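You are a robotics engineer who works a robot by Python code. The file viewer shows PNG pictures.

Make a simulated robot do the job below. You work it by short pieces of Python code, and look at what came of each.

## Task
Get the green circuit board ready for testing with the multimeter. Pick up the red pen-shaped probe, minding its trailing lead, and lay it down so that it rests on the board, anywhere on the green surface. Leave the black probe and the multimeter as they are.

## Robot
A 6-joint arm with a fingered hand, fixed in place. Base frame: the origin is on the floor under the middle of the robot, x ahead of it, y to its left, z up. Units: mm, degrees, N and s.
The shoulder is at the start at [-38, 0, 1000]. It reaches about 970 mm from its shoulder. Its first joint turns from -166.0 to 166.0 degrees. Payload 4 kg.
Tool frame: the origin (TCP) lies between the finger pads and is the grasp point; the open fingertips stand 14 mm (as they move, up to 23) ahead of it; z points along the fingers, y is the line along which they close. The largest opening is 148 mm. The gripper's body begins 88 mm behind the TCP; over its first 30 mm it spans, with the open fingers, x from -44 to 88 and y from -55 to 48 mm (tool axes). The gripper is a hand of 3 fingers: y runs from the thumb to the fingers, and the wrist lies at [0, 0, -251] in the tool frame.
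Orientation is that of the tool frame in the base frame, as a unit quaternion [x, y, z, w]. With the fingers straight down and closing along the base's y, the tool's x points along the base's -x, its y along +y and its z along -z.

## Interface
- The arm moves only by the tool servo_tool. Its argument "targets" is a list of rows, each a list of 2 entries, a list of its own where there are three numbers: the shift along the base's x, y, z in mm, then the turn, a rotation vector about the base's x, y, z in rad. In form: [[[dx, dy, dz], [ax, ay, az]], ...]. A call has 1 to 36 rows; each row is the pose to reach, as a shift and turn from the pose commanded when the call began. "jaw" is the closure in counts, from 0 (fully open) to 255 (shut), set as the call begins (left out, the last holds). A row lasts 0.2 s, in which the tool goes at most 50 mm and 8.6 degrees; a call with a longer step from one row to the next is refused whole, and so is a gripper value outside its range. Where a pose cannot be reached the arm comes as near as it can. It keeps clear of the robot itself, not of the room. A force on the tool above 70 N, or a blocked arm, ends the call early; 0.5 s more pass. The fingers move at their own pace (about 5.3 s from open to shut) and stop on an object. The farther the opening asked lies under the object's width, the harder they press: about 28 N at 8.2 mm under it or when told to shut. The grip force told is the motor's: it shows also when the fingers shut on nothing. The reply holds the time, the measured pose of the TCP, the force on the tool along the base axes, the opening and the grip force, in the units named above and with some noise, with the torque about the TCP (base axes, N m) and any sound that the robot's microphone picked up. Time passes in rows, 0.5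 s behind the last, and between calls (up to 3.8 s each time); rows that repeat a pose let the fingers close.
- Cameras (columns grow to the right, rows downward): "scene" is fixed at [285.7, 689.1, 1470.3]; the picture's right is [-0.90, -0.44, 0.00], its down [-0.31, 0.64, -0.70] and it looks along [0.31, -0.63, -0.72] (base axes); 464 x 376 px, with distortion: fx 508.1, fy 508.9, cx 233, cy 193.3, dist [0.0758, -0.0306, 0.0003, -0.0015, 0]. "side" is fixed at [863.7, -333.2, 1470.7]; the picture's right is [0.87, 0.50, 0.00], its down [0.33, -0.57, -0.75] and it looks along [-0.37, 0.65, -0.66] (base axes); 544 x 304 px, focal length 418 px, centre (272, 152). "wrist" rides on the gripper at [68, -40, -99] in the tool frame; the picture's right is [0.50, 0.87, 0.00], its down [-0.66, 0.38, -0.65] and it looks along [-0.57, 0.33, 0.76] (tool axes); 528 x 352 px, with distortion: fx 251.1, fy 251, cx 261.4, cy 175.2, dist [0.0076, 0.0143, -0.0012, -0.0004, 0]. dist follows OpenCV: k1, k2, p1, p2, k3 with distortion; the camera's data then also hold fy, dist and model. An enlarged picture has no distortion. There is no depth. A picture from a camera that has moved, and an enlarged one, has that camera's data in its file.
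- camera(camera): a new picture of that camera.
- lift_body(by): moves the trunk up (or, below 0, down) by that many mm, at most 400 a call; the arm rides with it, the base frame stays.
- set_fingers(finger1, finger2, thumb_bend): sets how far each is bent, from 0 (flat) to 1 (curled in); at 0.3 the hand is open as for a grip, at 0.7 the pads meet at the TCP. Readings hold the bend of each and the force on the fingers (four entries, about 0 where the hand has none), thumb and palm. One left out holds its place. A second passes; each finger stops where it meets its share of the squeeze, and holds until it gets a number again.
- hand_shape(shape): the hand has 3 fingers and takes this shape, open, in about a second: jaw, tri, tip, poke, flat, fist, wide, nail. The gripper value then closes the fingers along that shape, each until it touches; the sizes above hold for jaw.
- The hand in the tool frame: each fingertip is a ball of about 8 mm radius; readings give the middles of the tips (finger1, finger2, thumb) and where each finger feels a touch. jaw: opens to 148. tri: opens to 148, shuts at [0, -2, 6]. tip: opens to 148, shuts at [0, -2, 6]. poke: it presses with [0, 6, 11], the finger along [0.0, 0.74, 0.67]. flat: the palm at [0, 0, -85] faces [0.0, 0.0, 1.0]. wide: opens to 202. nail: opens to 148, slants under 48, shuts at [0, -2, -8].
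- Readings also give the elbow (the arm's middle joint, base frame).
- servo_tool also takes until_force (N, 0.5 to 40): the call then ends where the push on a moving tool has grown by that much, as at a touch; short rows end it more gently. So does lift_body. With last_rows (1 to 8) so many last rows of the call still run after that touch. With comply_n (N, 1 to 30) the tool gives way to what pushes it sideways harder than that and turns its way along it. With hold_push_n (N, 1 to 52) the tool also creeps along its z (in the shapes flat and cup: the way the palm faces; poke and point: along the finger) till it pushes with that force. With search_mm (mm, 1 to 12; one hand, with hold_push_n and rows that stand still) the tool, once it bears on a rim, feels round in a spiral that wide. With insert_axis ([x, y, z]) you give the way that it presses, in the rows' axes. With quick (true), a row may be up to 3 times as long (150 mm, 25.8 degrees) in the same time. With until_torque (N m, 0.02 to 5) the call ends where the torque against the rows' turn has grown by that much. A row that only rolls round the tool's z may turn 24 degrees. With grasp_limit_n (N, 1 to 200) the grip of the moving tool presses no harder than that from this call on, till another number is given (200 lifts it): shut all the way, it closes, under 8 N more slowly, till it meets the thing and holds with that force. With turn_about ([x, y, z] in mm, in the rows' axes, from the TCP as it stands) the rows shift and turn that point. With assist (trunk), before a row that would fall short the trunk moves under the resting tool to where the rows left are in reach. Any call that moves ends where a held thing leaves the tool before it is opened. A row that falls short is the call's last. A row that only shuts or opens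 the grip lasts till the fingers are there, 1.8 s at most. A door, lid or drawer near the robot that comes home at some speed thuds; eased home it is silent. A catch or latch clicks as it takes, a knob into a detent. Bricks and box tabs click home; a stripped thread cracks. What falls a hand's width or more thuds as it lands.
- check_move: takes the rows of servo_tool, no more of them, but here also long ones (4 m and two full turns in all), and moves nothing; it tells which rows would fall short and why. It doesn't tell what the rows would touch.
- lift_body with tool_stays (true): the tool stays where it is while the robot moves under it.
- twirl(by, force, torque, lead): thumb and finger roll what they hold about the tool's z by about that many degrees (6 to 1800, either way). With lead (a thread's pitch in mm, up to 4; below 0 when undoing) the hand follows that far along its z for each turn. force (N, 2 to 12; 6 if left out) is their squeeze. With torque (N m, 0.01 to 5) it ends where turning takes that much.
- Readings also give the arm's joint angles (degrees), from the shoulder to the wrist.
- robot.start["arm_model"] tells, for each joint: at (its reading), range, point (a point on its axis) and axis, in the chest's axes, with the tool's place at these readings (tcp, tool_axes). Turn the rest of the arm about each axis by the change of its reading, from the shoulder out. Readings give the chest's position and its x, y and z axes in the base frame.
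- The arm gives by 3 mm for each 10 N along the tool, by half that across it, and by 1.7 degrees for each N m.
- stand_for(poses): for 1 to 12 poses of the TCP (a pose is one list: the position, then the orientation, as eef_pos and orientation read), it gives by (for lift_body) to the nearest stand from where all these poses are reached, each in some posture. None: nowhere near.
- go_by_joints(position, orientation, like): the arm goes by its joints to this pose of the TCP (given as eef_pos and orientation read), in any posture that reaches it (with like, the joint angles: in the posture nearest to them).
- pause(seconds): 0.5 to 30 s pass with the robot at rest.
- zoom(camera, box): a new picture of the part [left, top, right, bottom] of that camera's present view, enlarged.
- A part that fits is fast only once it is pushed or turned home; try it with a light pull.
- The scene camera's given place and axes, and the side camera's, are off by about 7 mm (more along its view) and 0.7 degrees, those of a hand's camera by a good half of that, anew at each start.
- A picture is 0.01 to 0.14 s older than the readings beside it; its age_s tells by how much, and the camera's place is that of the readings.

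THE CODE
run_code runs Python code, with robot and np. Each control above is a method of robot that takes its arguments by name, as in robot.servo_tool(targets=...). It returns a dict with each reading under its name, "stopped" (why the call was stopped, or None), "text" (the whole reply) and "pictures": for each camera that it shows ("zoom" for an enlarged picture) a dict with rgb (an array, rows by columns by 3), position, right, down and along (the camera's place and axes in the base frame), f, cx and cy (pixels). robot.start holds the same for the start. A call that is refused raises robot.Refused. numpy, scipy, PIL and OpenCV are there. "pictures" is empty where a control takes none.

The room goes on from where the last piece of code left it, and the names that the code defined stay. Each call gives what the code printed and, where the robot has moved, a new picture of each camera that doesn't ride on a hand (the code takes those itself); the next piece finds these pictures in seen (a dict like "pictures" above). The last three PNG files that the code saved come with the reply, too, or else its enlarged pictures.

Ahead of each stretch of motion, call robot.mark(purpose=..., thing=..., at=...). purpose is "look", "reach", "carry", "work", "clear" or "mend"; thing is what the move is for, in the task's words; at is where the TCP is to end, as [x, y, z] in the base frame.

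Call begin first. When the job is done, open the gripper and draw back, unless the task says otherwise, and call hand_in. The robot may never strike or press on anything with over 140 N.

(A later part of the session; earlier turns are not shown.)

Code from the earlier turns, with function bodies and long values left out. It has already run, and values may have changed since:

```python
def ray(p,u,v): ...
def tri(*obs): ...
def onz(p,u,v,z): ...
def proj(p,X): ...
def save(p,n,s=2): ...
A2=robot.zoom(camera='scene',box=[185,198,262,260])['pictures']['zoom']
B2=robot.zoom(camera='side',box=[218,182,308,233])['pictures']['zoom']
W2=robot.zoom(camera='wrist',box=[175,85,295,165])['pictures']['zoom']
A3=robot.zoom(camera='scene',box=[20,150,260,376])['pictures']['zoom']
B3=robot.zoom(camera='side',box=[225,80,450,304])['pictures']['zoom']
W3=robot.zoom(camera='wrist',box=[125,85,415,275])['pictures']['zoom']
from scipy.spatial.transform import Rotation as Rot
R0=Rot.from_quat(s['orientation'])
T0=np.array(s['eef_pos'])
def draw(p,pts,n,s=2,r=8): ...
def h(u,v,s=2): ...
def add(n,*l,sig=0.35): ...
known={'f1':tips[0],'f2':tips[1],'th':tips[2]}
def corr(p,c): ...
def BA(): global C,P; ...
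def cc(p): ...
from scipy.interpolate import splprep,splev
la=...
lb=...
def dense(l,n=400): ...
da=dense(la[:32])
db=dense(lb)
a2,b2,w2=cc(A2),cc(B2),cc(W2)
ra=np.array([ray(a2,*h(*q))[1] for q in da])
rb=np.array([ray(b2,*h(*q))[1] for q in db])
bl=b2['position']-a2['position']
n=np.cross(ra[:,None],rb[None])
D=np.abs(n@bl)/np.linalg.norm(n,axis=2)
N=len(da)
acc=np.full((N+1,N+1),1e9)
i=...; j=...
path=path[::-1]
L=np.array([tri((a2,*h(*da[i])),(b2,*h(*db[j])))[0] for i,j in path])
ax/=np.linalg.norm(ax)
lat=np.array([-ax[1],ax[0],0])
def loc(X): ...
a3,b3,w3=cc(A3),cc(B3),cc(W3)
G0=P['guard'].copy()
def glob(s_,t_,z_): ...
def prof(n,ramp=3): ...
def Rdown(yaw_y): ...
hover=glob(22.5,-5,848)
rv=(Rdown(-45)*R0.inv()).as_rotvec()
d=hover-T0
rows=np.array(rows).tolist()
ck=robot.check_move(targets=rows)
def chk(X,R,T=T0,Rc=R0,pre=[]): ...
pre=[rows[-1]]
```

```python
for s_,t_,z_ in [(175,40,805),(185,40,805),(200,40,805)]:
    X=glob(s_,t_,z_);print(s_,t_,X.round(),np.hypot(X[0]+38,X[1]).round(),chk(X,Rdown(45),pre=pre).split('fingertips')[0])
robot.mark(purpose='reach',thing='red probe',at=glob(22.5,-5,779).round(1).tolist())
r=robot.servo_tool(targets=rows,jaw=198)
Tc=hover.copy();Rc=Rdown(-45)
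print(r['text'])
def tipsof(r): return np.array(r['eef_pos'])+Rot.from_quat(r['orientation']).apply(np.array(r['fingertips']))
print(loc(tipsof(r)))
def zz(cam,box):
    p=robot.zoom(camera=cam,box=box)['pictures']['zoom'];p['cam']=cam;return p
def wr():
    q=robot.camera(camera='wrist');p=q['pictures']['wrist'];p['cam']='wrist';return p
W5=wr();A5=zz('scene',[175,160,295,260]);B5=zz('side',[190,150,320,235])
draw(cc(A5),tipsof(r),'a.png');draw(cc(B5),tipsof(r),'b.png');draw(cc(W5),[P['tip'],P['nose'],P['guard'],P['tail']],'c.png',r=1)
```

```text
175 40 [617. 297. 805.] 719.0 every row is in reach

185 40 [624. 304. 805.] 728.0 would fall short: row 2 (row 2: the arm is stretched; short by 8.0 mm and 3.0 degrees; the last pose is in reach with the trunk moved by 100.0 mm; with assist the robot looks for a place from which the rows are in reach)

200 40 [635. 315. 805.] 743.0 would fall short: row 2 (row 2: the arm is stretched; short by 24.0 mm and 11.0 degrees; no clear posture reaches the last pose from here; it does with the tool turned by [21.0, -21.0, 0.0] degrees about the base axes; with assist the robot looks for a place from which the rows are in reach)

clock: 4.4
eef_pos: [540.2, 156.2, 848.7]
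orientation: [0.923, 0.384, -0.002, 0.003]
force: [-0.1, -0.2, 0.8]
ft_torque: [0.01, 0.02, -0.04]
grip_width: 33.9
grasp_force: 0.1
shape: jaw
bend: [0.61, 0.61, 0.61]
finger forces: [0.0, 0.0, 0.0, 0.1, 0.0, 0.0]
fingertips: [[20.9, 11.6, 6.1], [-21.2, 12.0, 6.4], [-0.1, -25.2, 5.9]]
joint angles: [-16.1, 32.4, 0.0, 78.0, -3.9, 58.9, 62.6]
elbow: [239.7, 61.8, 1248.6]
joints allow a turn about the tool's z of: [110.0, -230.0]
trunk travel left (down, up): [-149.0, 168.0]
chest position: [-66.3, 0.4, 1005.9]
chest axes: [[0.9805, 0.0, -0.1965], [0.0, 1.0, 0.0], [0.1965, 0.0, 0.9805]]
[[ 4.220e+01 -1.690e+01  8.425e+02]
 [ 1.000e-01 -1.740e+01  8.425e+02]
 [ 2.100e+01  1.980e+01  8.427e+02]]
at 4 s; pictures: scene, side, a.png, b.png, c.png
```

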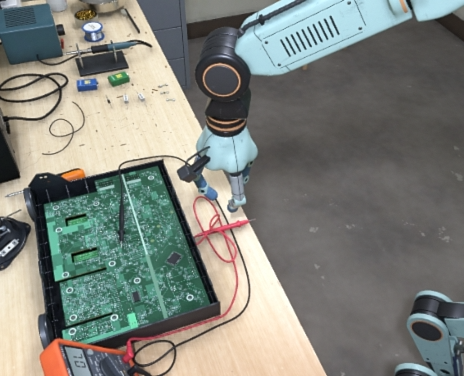

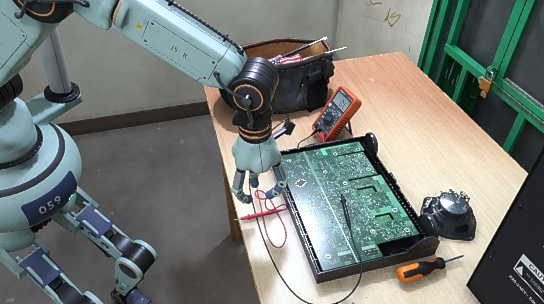

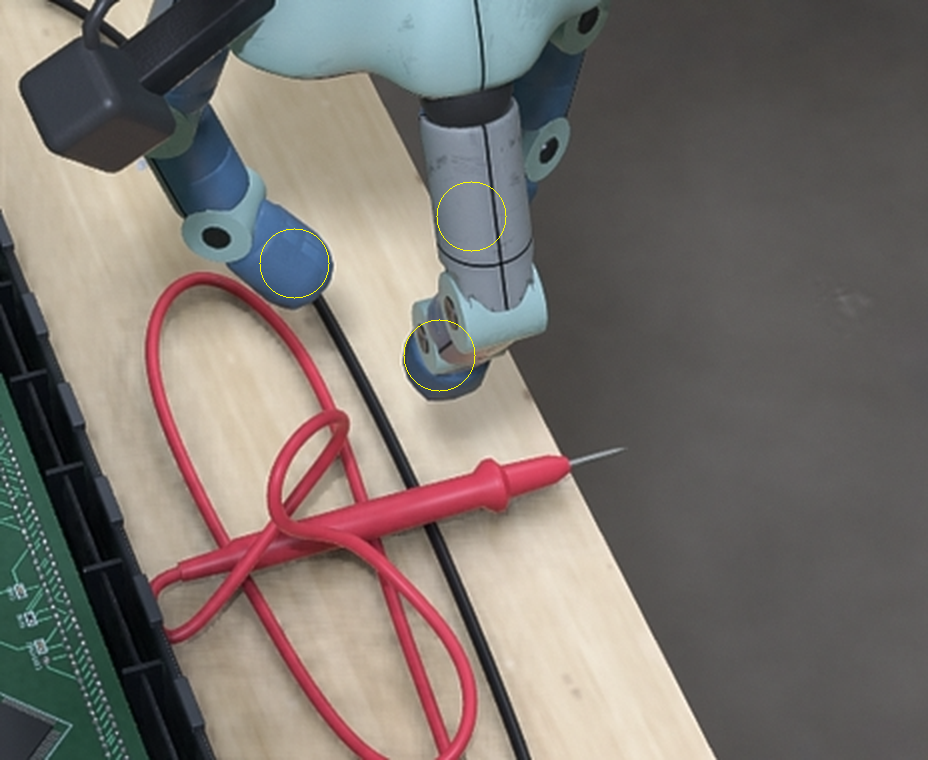

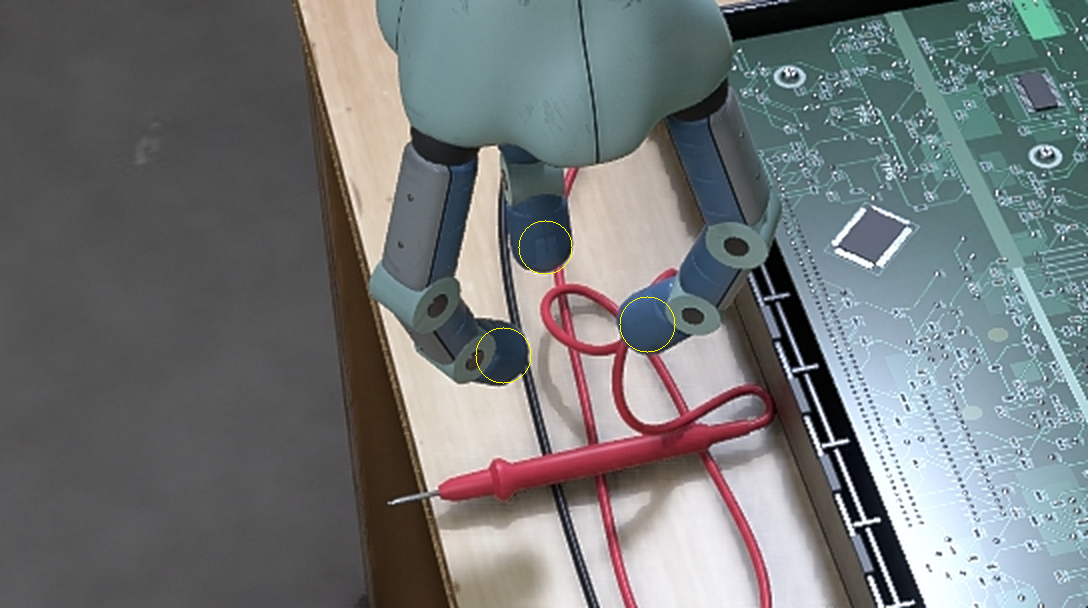

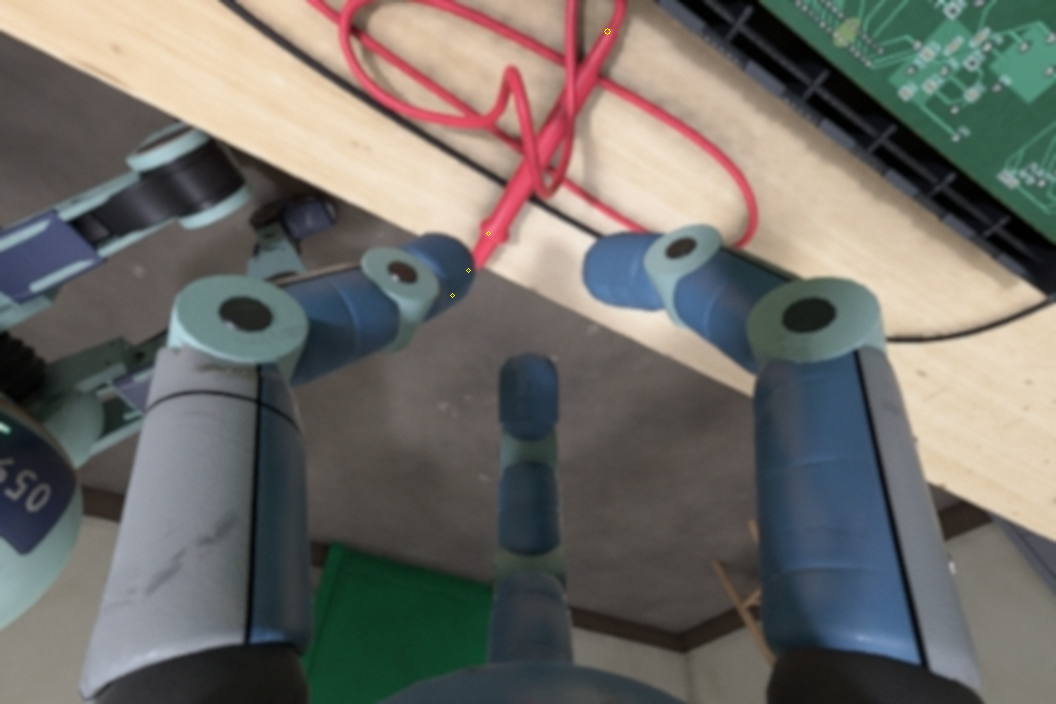

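```python
def zavg(box,n=6):
    qs=[robot.zoom(camera='wrist',box=box) for _ in range(n)]
    ps=[q['pictures']['zoom'] for q in qs];p=dict(ps[0]);p['cam']='wrist'
    for k in ('position','right','down','along'): p[k]=np.mean([q[k] for q in ps],axis=0)
    print(np.std([q['position'] for q in ps],axis=0),np.std([q['along'] for q in ps],axis=0))
    return p
W6=zavg([170,0,400,230])
A6=zz('scene',[190,165,267,227]);B6=zz('side',[215,165,305,216])
save(W6,'a.png');draw(cc(A6),tipsof(r),'b.png');draw(cc(B6),tipsof(r),'c.png')
for n_ in ('guard','tail'): print(n_,proj(cc(W6),P[n_])*2+.5)
for t in tipsof(r): print(proj(cc(W6),t)*2+.5,proj(cc(A6),t)*2+.5,proj(cc(B6),t)*2+.5)
```

```text
[1.13686838e-13 2.84217094e-14 1.13686838e-13] [0. 0. 0.]
guard [401.44768785 356.81486444]
tail [584.54103574  47.23139463]
[595.67092201 427.3431093 ] [273.19312296 363.35810011] [656.27815497 360.35507721]
[462.50793972 591.53553658] [552.79220528 289.05943914] [415.35105501 411.82231984]
[325.63226416 426.64270092] [502.81231885 507.74825204] [486.24421221 233.04142057]
at 4 s; pictures: a.png, b.png, c.png
```

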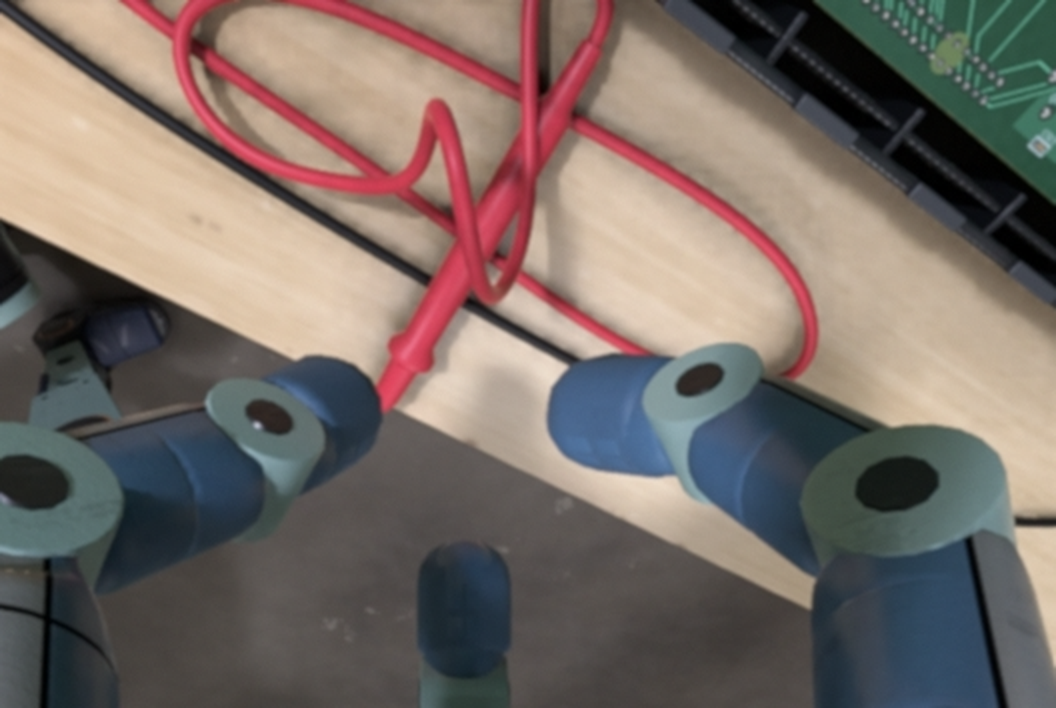

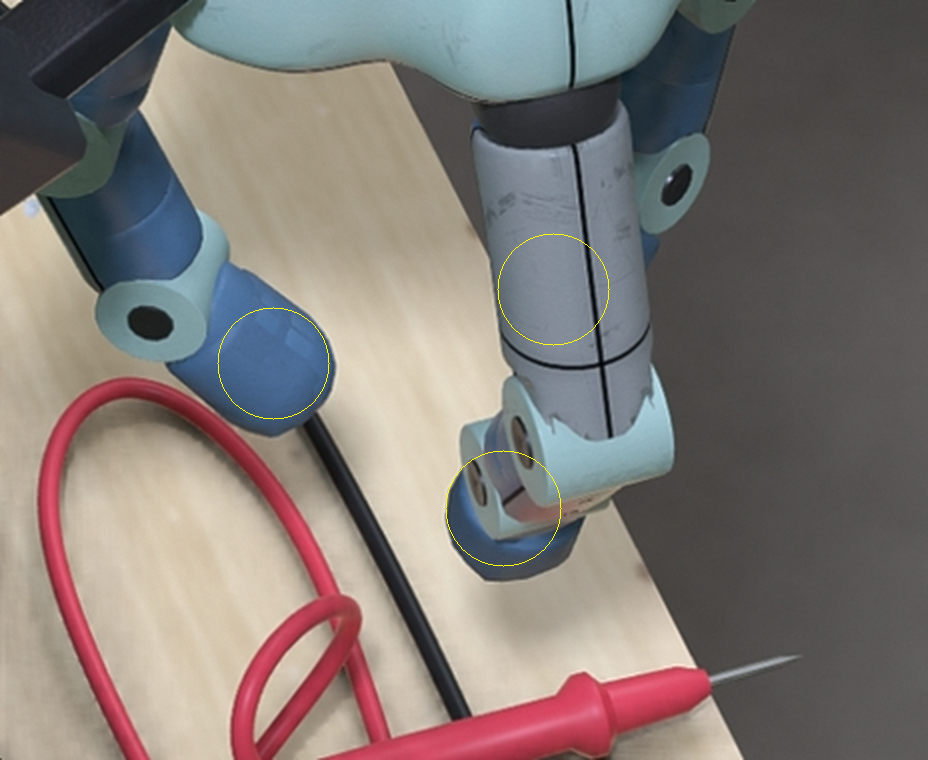

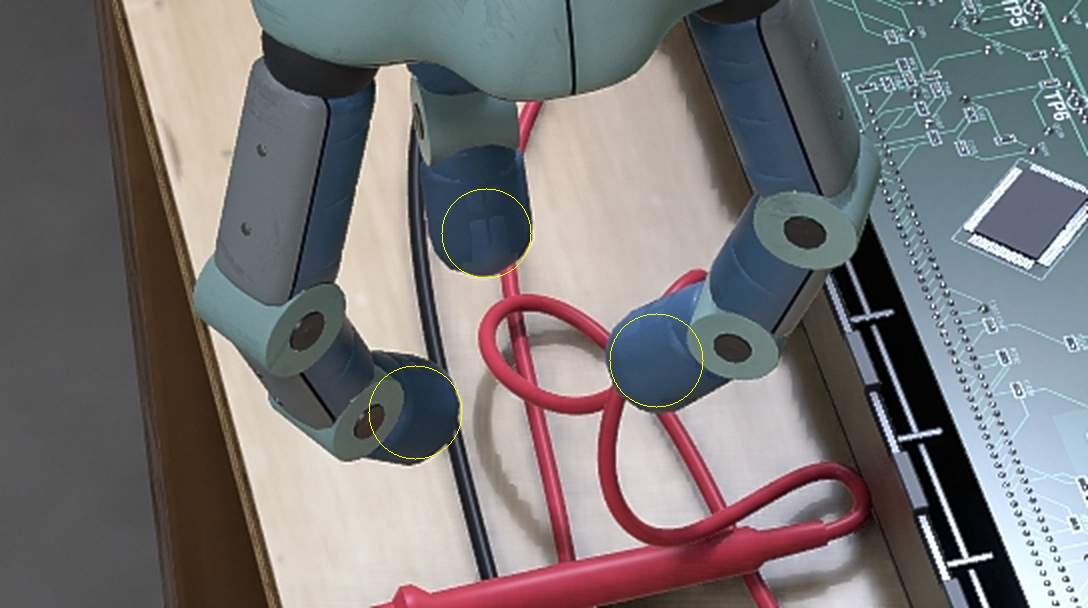

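```python
add('guard',(W6,411,353),sig=.8);add('tail',(W6,594,41),sig=.8)
add('knot',(A2,776,647),(B2,322,209),(W2,757,183));add('knot',(W6,197,219),sig=.8)
t2=tipsof(r);known.update({'f1b':t2[0],'f2b':t2[1],'thb':t2[2]})
add('f1b',(A6,271,368),(B6,657,360),sig=.7);add('f2b',(B6,408,412),sig=.7);add('thb',(A6,511,513),(B6,481,228),sig=.7)
add('f1b',(W6,603,415),sig=2);add('f2b',(W6,464,586),sig=2);add('thb',(W6,326,412),sig=2)
BA()
print(loc(P['guard']),loc(P['tail']),loc(P['tip']),loc(np.array(r['eef_pos'])))
print(W6['position'],np.array(r['eef_pos'])+Rot.from_quat(r['orientation']).apply([68,-40,-99]))
```

```text
rms 0.5148602616260751 2.864965867989569
scene [4.2 0.6 1.2] [-0.65  0.65  0.47]
side [-0.4 -3.9  1.5] [-0.15 -0.33  0.22]
wrist [-1.4  1.3 -1.7] [-0.33 -0.13  0.01]
s1 [715.8 125.7 787.5] [0.9 0.9 1.3]
s2 [523.1 326.3 787.9] [0.8 0.8 1.3]
s3 [613.6 334.2 787.6] [0.9 0.9 1.4]
s4 [668.4 323.4 787.5] [1.  0.9 1.5]
s5 [770.2 225.  787.1] [1.  1.1 1.5]
s6 [829.1 263.4 787.3] [1.2 1.2 1.7]
s7 [790.7 302.8 787.5] [1.2 1.2 1.6]
s8 [722.5 372.3 787.5] [1.2 1.1 1.6]
s9 [698.1 393.2 788. ] [1.2 1.1 1.6]
s10 [663.3 429.7 788.2] [1.3 1.1 1.6]
s11 [650.3 448.2 788.3] [1.3 1.1 1.7]
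s12 [608.7 404.1 787.6] [1.2 1.  1.5]
chip [581.2 273.1 787.4] [0.8 0.8 1.3]
tip [498.7 120.4 768. ] [0.6 0.6 1.1]
nose [509.6 131.1 768.4] [0.7 0.7 1.3]
guard [522.9 144.5 767.9] [0.5 0.5 1.1]
tail [577.5 199.8 768. ] [0.6 0.6 1.3]
knot [482.8 187.  760.2] [0.6 0.5 1.1]
[  0.    0.  767.9] [7.77e+01 5.00e-01 7.68e+02] [-3.42e+01  1.00e-01  7.68e+02] [ 20.5  -4.  848.7]
[560.3 233.3 944.7] [559.89873464 233.3274127  947.12927442]
at 4 s; pictures: none, as the robot has not moved
```

```python
G0=P['guard'].copy()
def line(X,n,ramp=2,R=None):
    d=np.array(X)-Tc;rv=np.zeros(3) if R is None else (R*Rc.inv()).as_rotvec()
    return [[(d*u).tolist(),(rv*u).tolist()] for u in prof(n,ramp)]
Xg=glob(22.8,-5.3,775.0)
robot.mark(purpose='reach',thing='red probe',at=Xg.round(1).tolist())
r=robot.servo_tool(targets=line(Xg,10),until_force=3)
print(r['text']);Tc=Xg.copy()
print(loc(tipsof(r)),loc(np.array(r['eef_pos'])))
W7=zz('wrist',[170,60,360,230]);A7=zz('scene',[185,190,262,252]);B7=zz('side',[218,182,308,233])
save(W7,'a.png');save(A7,'b.png');save(B7,'c.png')
```

```text
clock: 8.2
eef_pos: [541.2, 157.5, 776.6]
orientation: [0.923, 0.385, -0.002, 0.002]
force: [0.5, 0.1, 1.2]
ft_torque: [0.02, 0.02, 0.0]
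grip_width: 33.7
grasp_force: 0.0
shape: jaw
bend: [0.61, 0.61, 0.61]
finger forces: [0.0, 0.0, 0.1, 0.0, 0.0, 0.1]
fingertips: [[20.9, 11.6, 6.1], [-21.2, 12.0, 6.4], [-0.1, -25.2, 5.9]]
joint angles: [-15.7, 38.2, 0.0, 79.9, -4.2, 51.2, 62.8]
elbow: [265.2, 71.2, 1216.0]
joints allow a turn about the tool's z of: [110.0, -230.0]
trunk travel left (down, up): [-149.0, 168.0]
chest position: [-66.4, 0.4, 1005.9]
chest axes: [[0.9805, 0.0, -0.1964], [0.0, 1.0, 0.0], [0.1964, 0.0, 0.9805]]
stopped in row 10: the force on the tool changed by as much as was asked; the commanded pose now lies on the row's line, as far along as the tool got
[[ 43.  -15.3 770.4]
 [  0.9 -15.9 770.3]
 [ 21.8  21.4 770.6]] [ 22.1  -3.8 776.6]
at 8 s; pictures: scene, side, a.png, b.png, c.png
```

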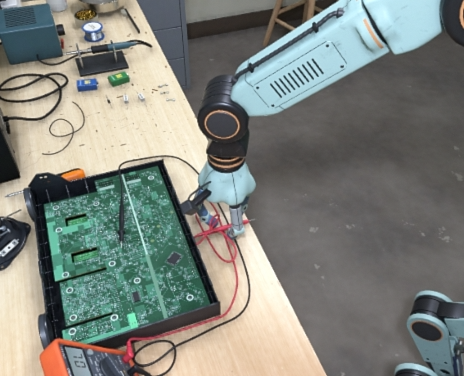

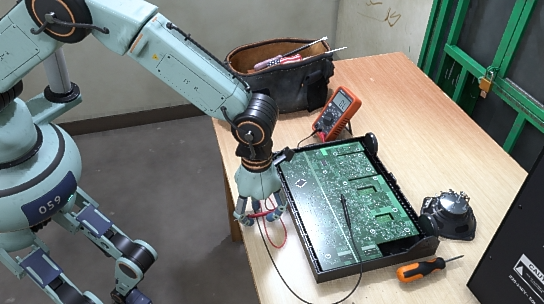

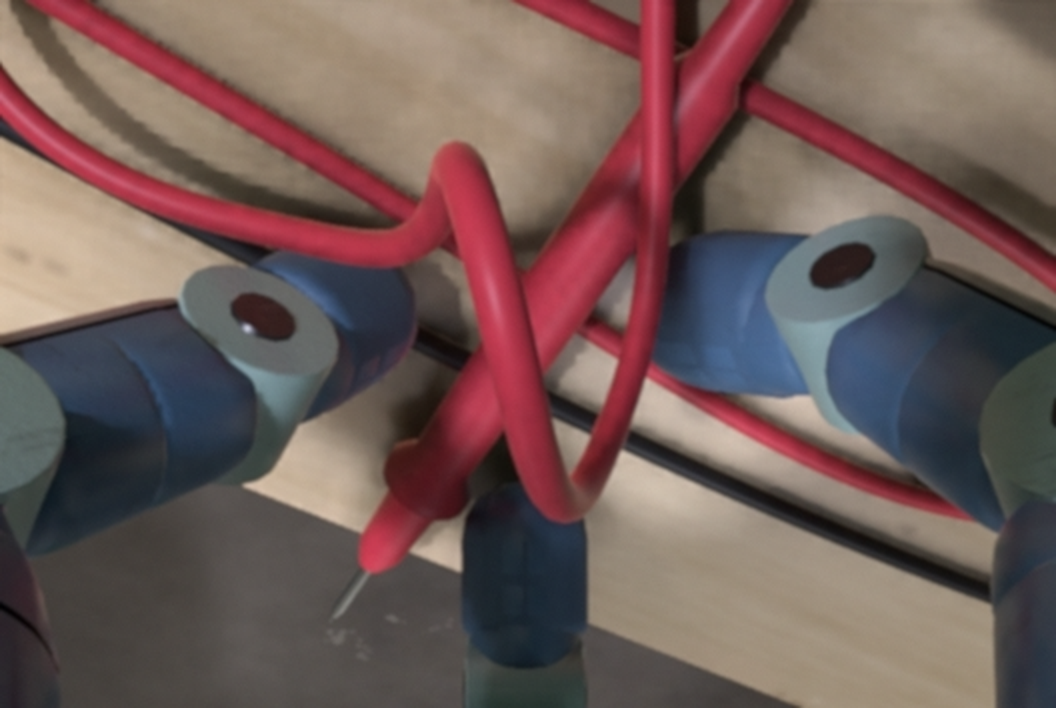

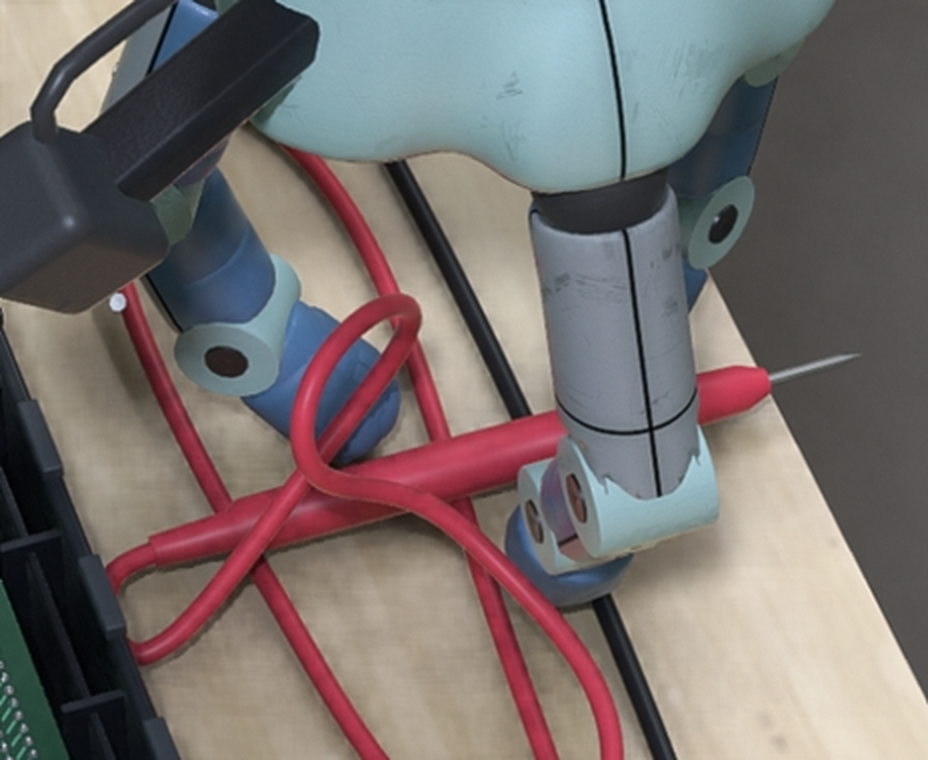

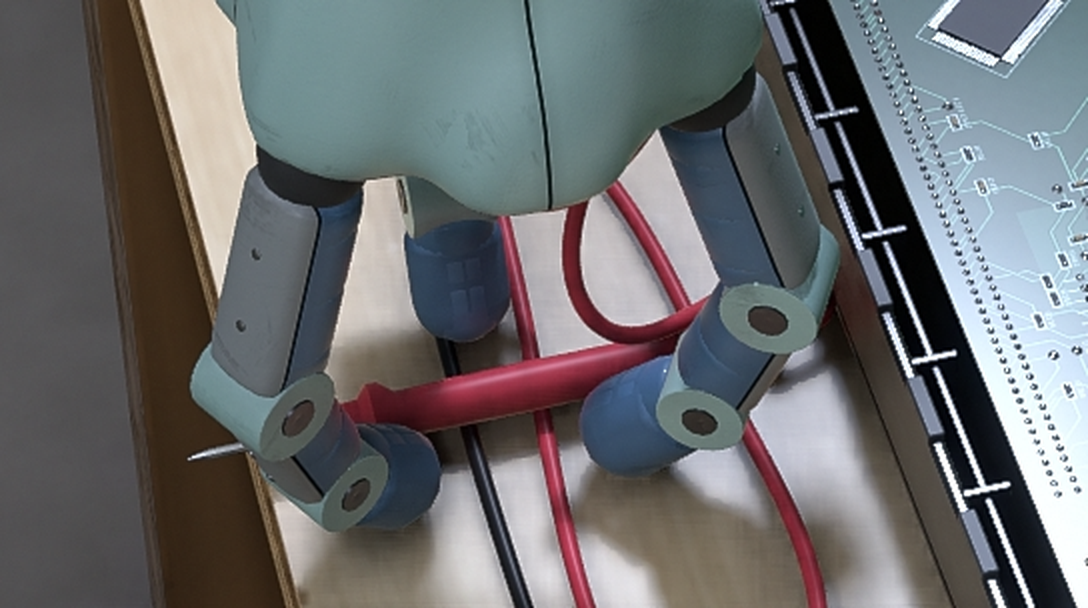

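```python
Tc=glob(22.8,-5.3,775.8)
Z=[[0,0,0],[0,0,0]]
r=robot.servo_tool(targets=[Z,Z],jaw=255,grasp_limit_n=9)
print(r['text'])
print(loc(tipsof(r)),loc(np.array(r['eef_pos'])))
W7=zz('wrist',[170,60,360,230]);A7=zz('scene',[185,190,262,252]);B7=zz('side',[218,182,308,233])
save(W7,'a.png');save(A7,'b.png');save(B7,'c.png')
```

```text
clock: 10.3
eef_pos: [540.1, 157.8, 778.3]
orientation: [0.923, 0.385, -0.001, 0.002]
force: [-0.4, -2.5, 6.6]
mean force: [-0.49, -0.19, 3.28]
ft_torque: [-0.05, 0.03, 0.02]
grip_width: 0.7
grasp_force: 4.8
shape: jaw
bend: [0.7, 0.69, 0.67]
finger forces: [0.1, 0.0, 0.0, 0.0, 6.4, 0.0]
fingertips: [[5.1, 4.4, 7.0], [-6.1, 5.0, 8.2], [0.2, -14.9, 6.6]]
touch: [-, -, [-0.7, -10.5, 10.0]]
joint angles: [-15.7, 38.1, 0.0, 79.9, -4.3, 51.3, 62.9]
elbow: [260.5, 71.8, 1217.9]
joints allow a turn about the tool's z of: [110.0, -230.0]
trunk travel left (down, up): [-149.0, 168.0]
chest position: [-66.7, 0.1, 1005.9]
chest axes: [[0.9806, 0.0001, -0.1961], [0.0, 1.0, 0.0003], [0.1961, -0.0003, 0.9806]]
[[ 26.6  -7.2 771.3]
 [ 15.4  -7.8 770.1]
 [ 21.6  12.1 771.7]] [ 21.5  -2.8 778.3]
at 11 s; pictures: scene, side, a.png, b.png, c.png
```

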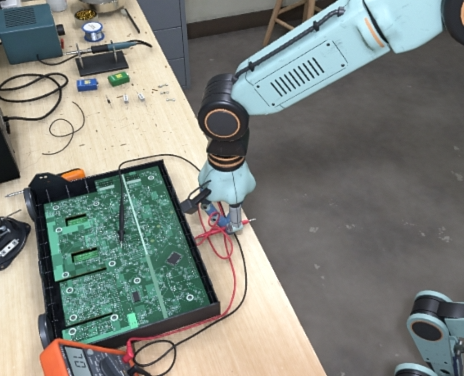

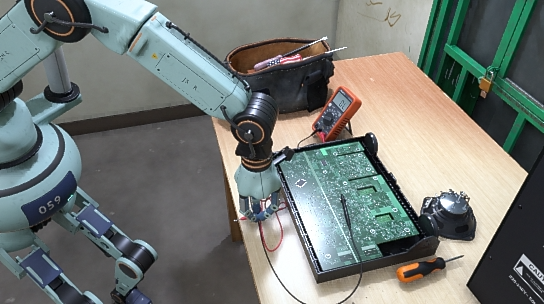

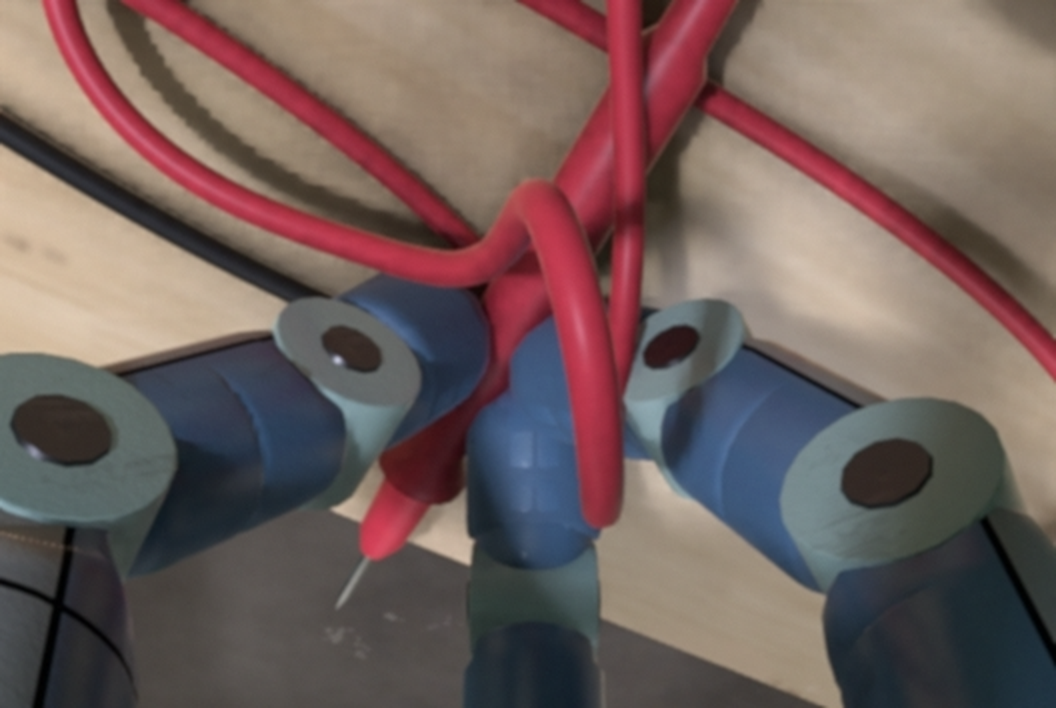

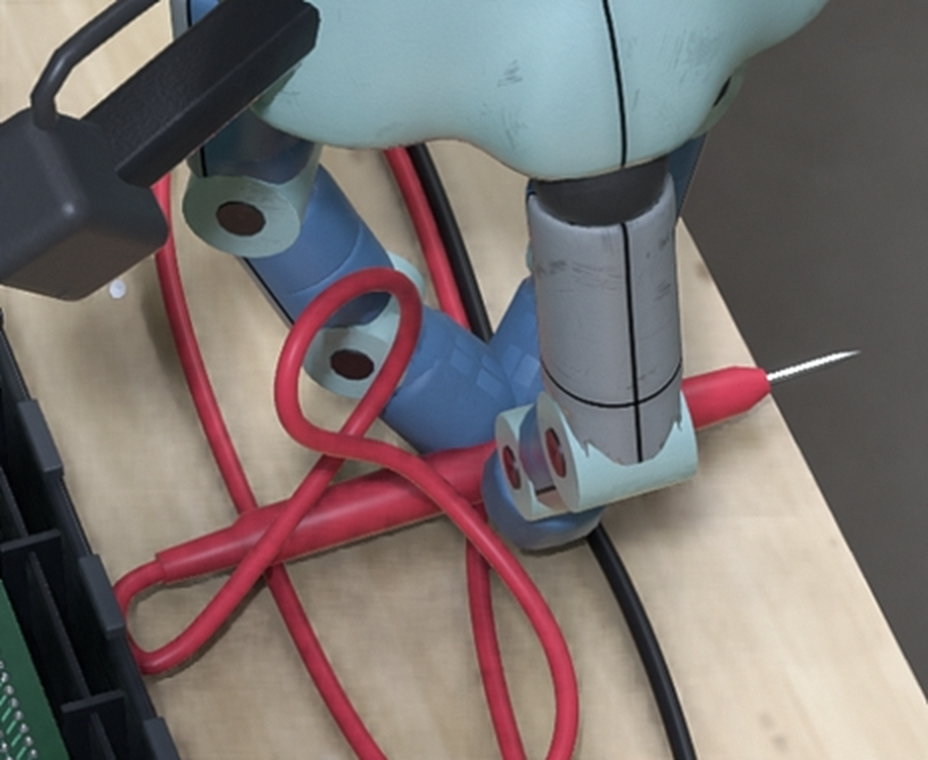

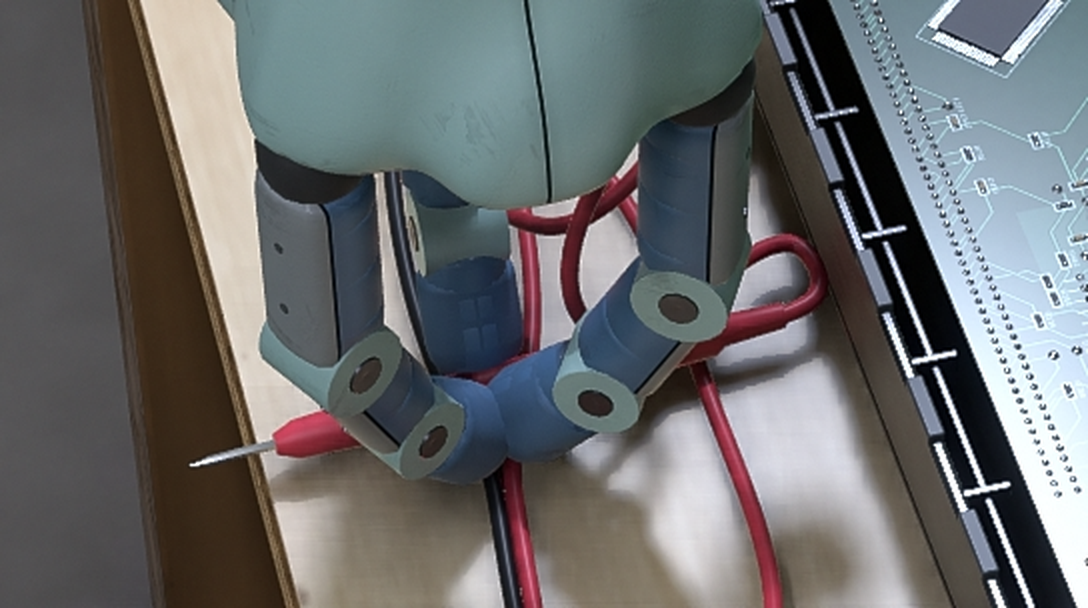

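```python
q=robot.camera(camera='wrist');print(q.keys());print(q['text'])
r=robot.pause(seconds=0.5);print(r['text'])
print(loc(tipsof(r)),loc(np.array(r['eef_pos'])))
W7=zz('wrist',[220,105,310,195]);A7=zz('scene',[205,205,255,245]);B7=zz('side',[230,198,290,232])
save(W7,'a.png');save(A7,'b.png');save(B7,'c.png')
```

```text
dict_keys(['stopped', 'text', 'taken', 'pictures'])
taken
clock: 11.2
eef_pos: [540.2, 157.9, 778.2]
orientation: [0.923, 0.385, -0.001, 0.002]
force: [-0.3, -1.4, 5.9]
mean force: [0.44, -1.85, 5.31]
ft_torque: [-0.06, -0.03, -0.02]
grip_width: 0.7
grasp_force: 5.9
shape: jaw
bend: [0.7, 0.69, 0.67]
finger forces: [0.0, 0.0, 0.1, 0.1, 6.7, 0.0]
fingertips: [[5.1, 4.4, 7.0], [-6.1, 5.0, 8.2], [0.2, -14.9, 6.6]]
touch: [-, -, [-0.2, -9.7, 9.3]]
joint angles: [-15.7, 38.1, 0.0, 79.9, -4.3, 51.3, 62.8]
elbow: [260.5, 71.8, 1217.9]
trunk travel left (down, up): [-149.0, 168.0]
chest position: [-66.6, 0.2, 1005.9]
chest axes: [[0.9806, 0.0, -0.1962], [0.0, 1.0, 0.0002], [0.1962, -0.0002, 0.9806]]
[[ 26.8  -7.2 771.2]
 [ 15.6  -7.8 770. ]
 [ 21.8  12.1 771.6]] [ 21.7  -2.8 778.2]
at 11 s; pictures: scene, side, a.png, b.png, c.png
```

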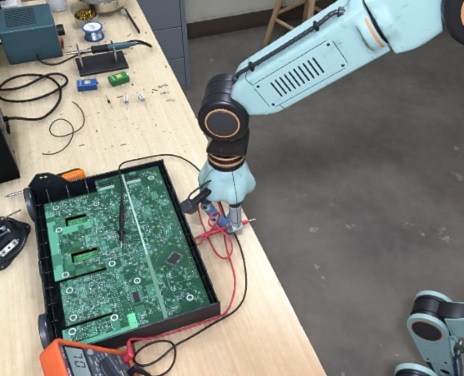

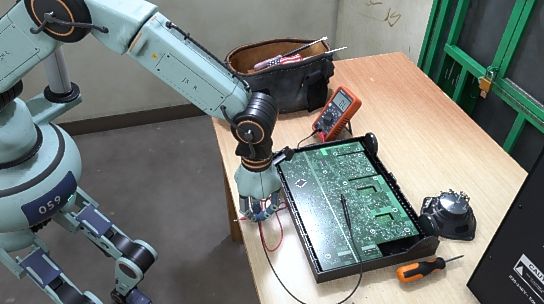

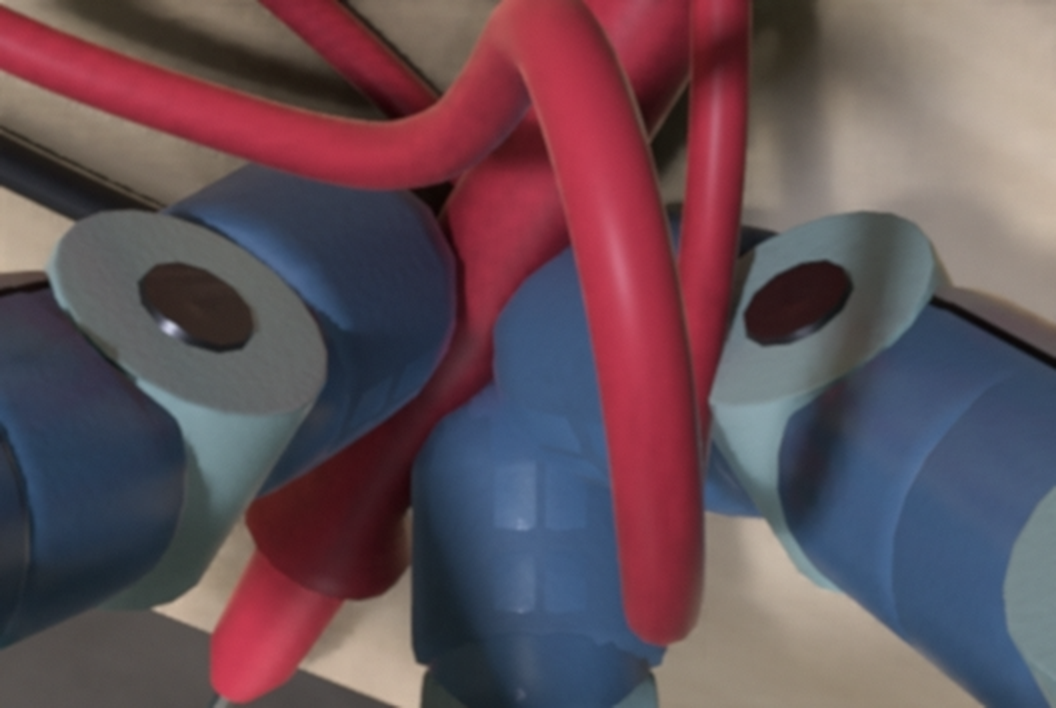

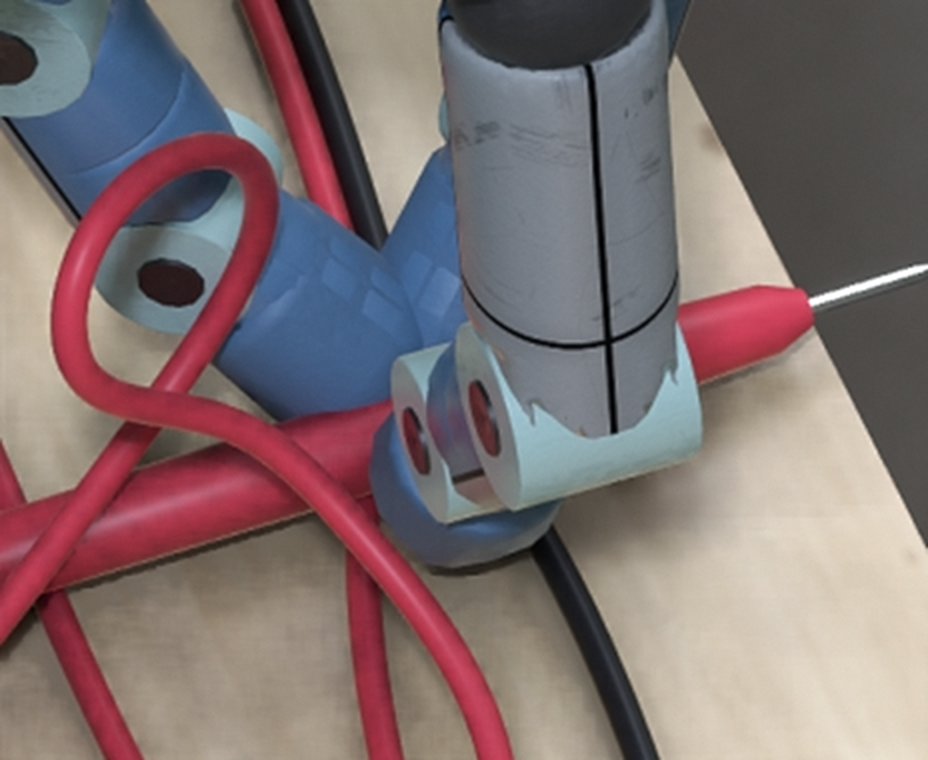

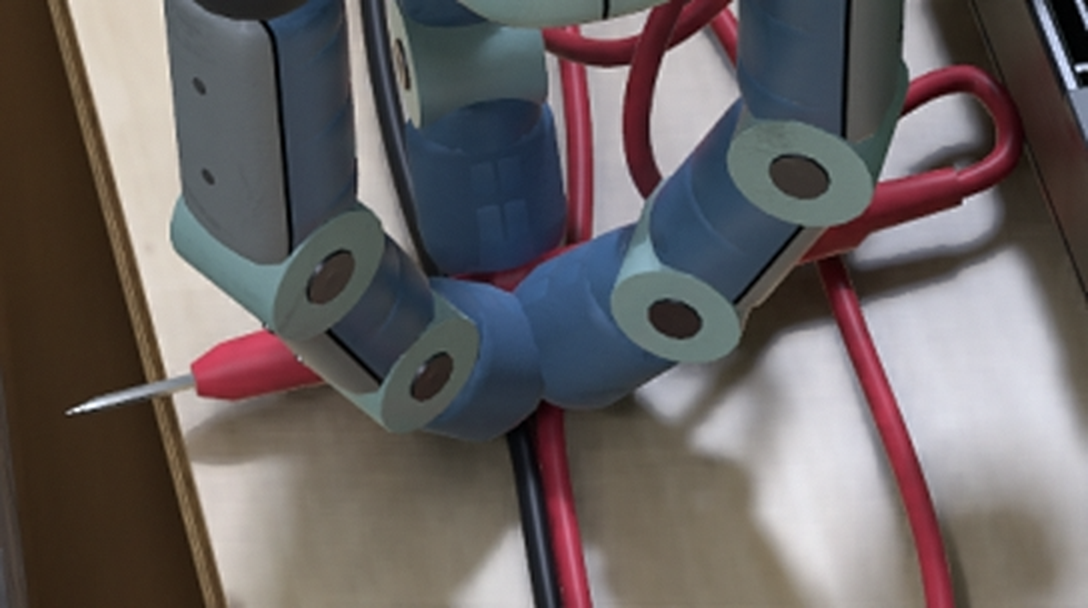

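```python
robot.mark(purpose='carry',thing='red probe',at=glob(160,45,801).round(1).tolist())
X=Tc+[0,0,24]
r=robot.servo_tool(targets=line(X,5));Tc=X.copy()
print(r['text'])
print(loc(tipsof(r)),loc(np.array(r['eef_pos'])))
W7=zz('wrist',[150,20,380,220]);A7=zz('scene',[175,185,270,270]);B7=zz('side',[212,175,312,240])
save(W7,'a.png');save(A7,'b.png');save(B7,'c.png')
```

```text
clock: 12.5
eef_pos: [542.7, 156.3, 802.6]
orientation: [0.923, 0.385, -0.002, 0.002]
force: [-0.4, 0.6, -0.4]
ft_torque: [-0.02, 0.02, 0.0]
grip_width: 0.0
grasp_force: 5.2
shape: jaw
bend: [0.7, 0.7, 0.68]
finger forces: [0.1, 0.0, 0.0, 0.0, 4.3, 0.0]
fingertips: [[4.6, 2.2, 6.8], [-5.7, 3.3, 8.3], [0.2, -13.4, 6.2]]
touch: [-, -, [0.0, -9.7, 9.2]]
joint angles: [-15.8, 36.3, 0.0, 79.0, -4.1, 54.0, 62.6]
elbow: [253.9, 66.4, 1225.9]
joints allow a turn about the tool's z of: [110.0, -230.0]
trunk travel left (down, up): [-149.0, 168.0]
chest position: [-66.3, 0.4, 1005.9]
chest axes: [[0.9805, 0.0, -0.1965], [0.0, 1.0, 0.0], [0.1965, 0.0, 0.9805]]
[[ 26.9  -7.9 795.8]
 [ 16.6  -9.  794.3]
 [ 22.4   7.7 796.4]] [ 22.3  -5.7 802.6]
at 13 s; pictures: scene, side, a.png, b.png, c.png
```

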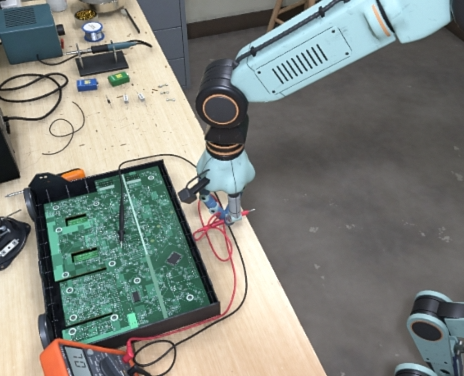

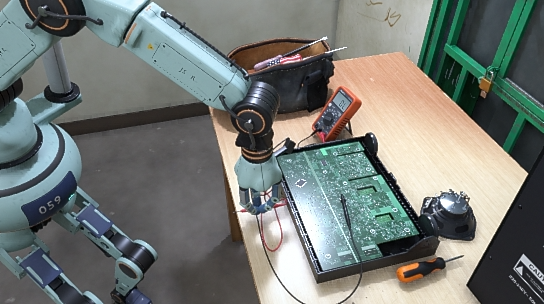

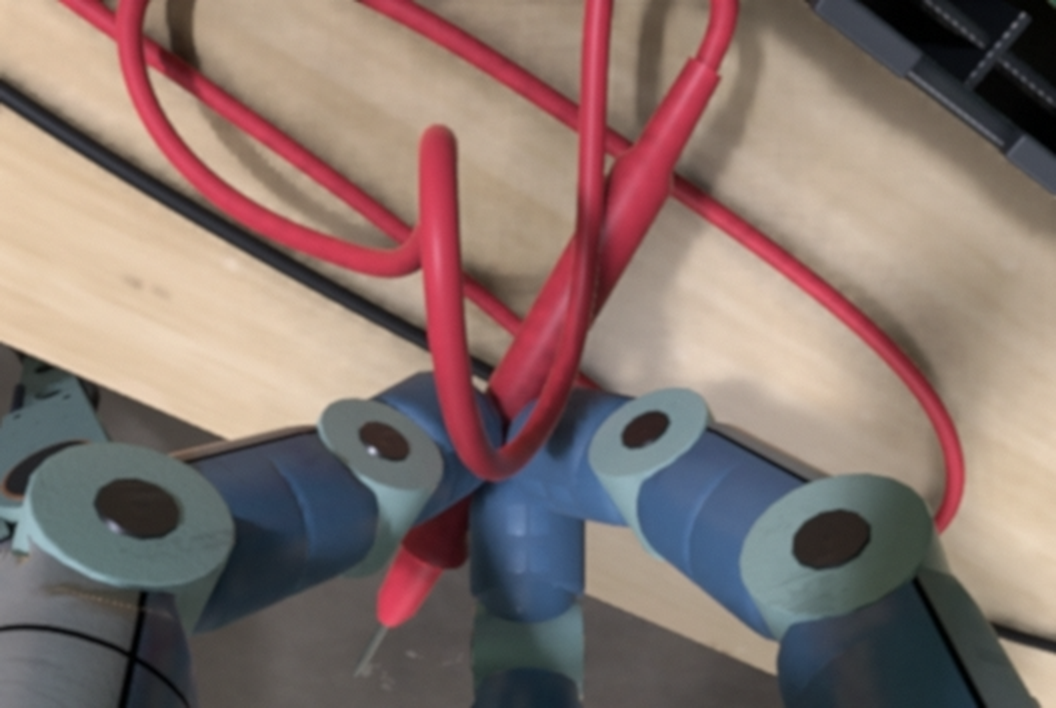

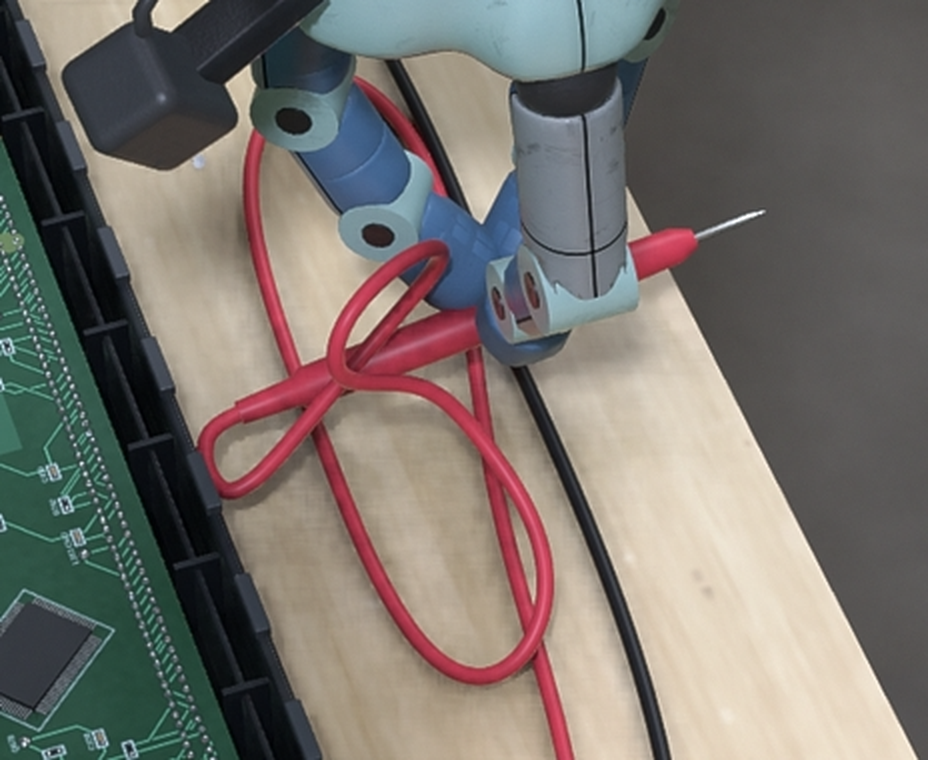

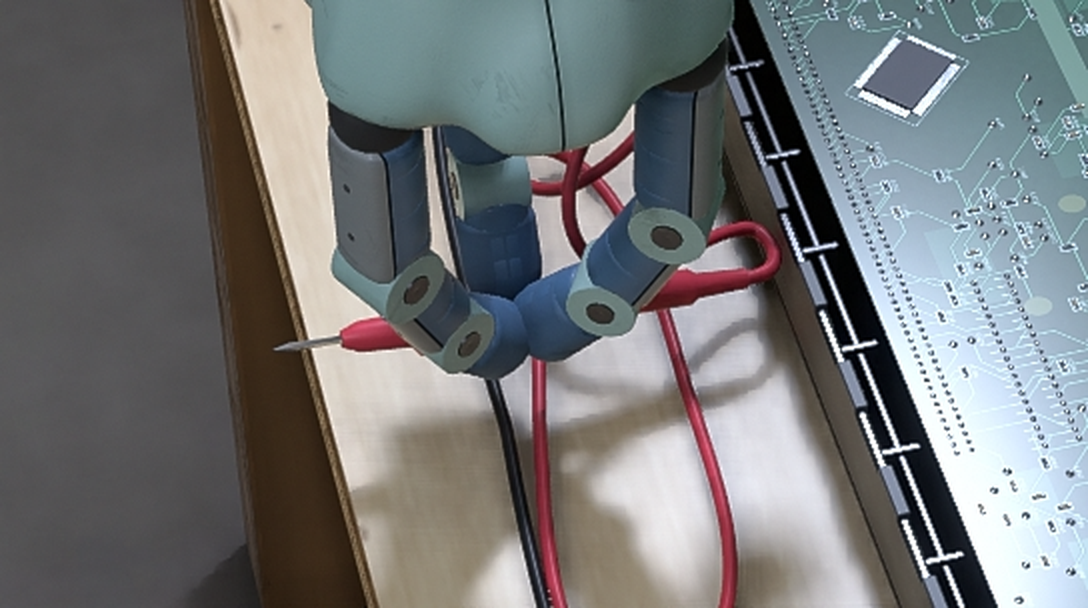

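```python
a7,b7,w7=cc(A7),cc(B7),cc(W7)
Q={}
for n_,(a,b,c) in {'tip':((766,211),(274,349),(357,673)),'nose':((696,238),(342,338),(388,622)),'tail':((240,410),(748,277),(707,68))}.items():
    X,e=tri((a7,*h(*a)),(b7,*h(*b)),(w7,*h(*c)));Q[n_]=X;print(n_,loc(X),e,loc(tri((a7,*h(*a)),(b7,*h(*b)))[0]))
W8=zz('wrist',[150,20,380,220]);A8=zz('scene',[175,185,270,270])
def redmask(p):
    im=p['rgb'].astype(int);return (im[...,0]>1.8*im[...,1])&(im[...,0]>90)
for p,q in ((W7,W8),(A7,A8)): print((redmask(p)^redmask(q)).sum(),redmask(p).sum())
save(W8,'a.png');save(zz('scene',[120,190,225,320]),'b.png');save(zz('side',[275,145,365,225]),'c.png')
```

```text
tip [-32.8  -1.9 794.3] [0.7, 1.2, 1.7] [-33.3  -1.3 795.2]
nose [-17.6  -1.4 793.3] [0.7, 0.7, 1.2] [-1.790e+01 -7.000e-01  7.936e+02]
tail [ 78.4   1.8 782.6] [0.8, 0.1, 0.8] [ 78.    2.  782.6]
440 19729
53 10407
at 13 s; pictures: a.png, b.png, c.png
```

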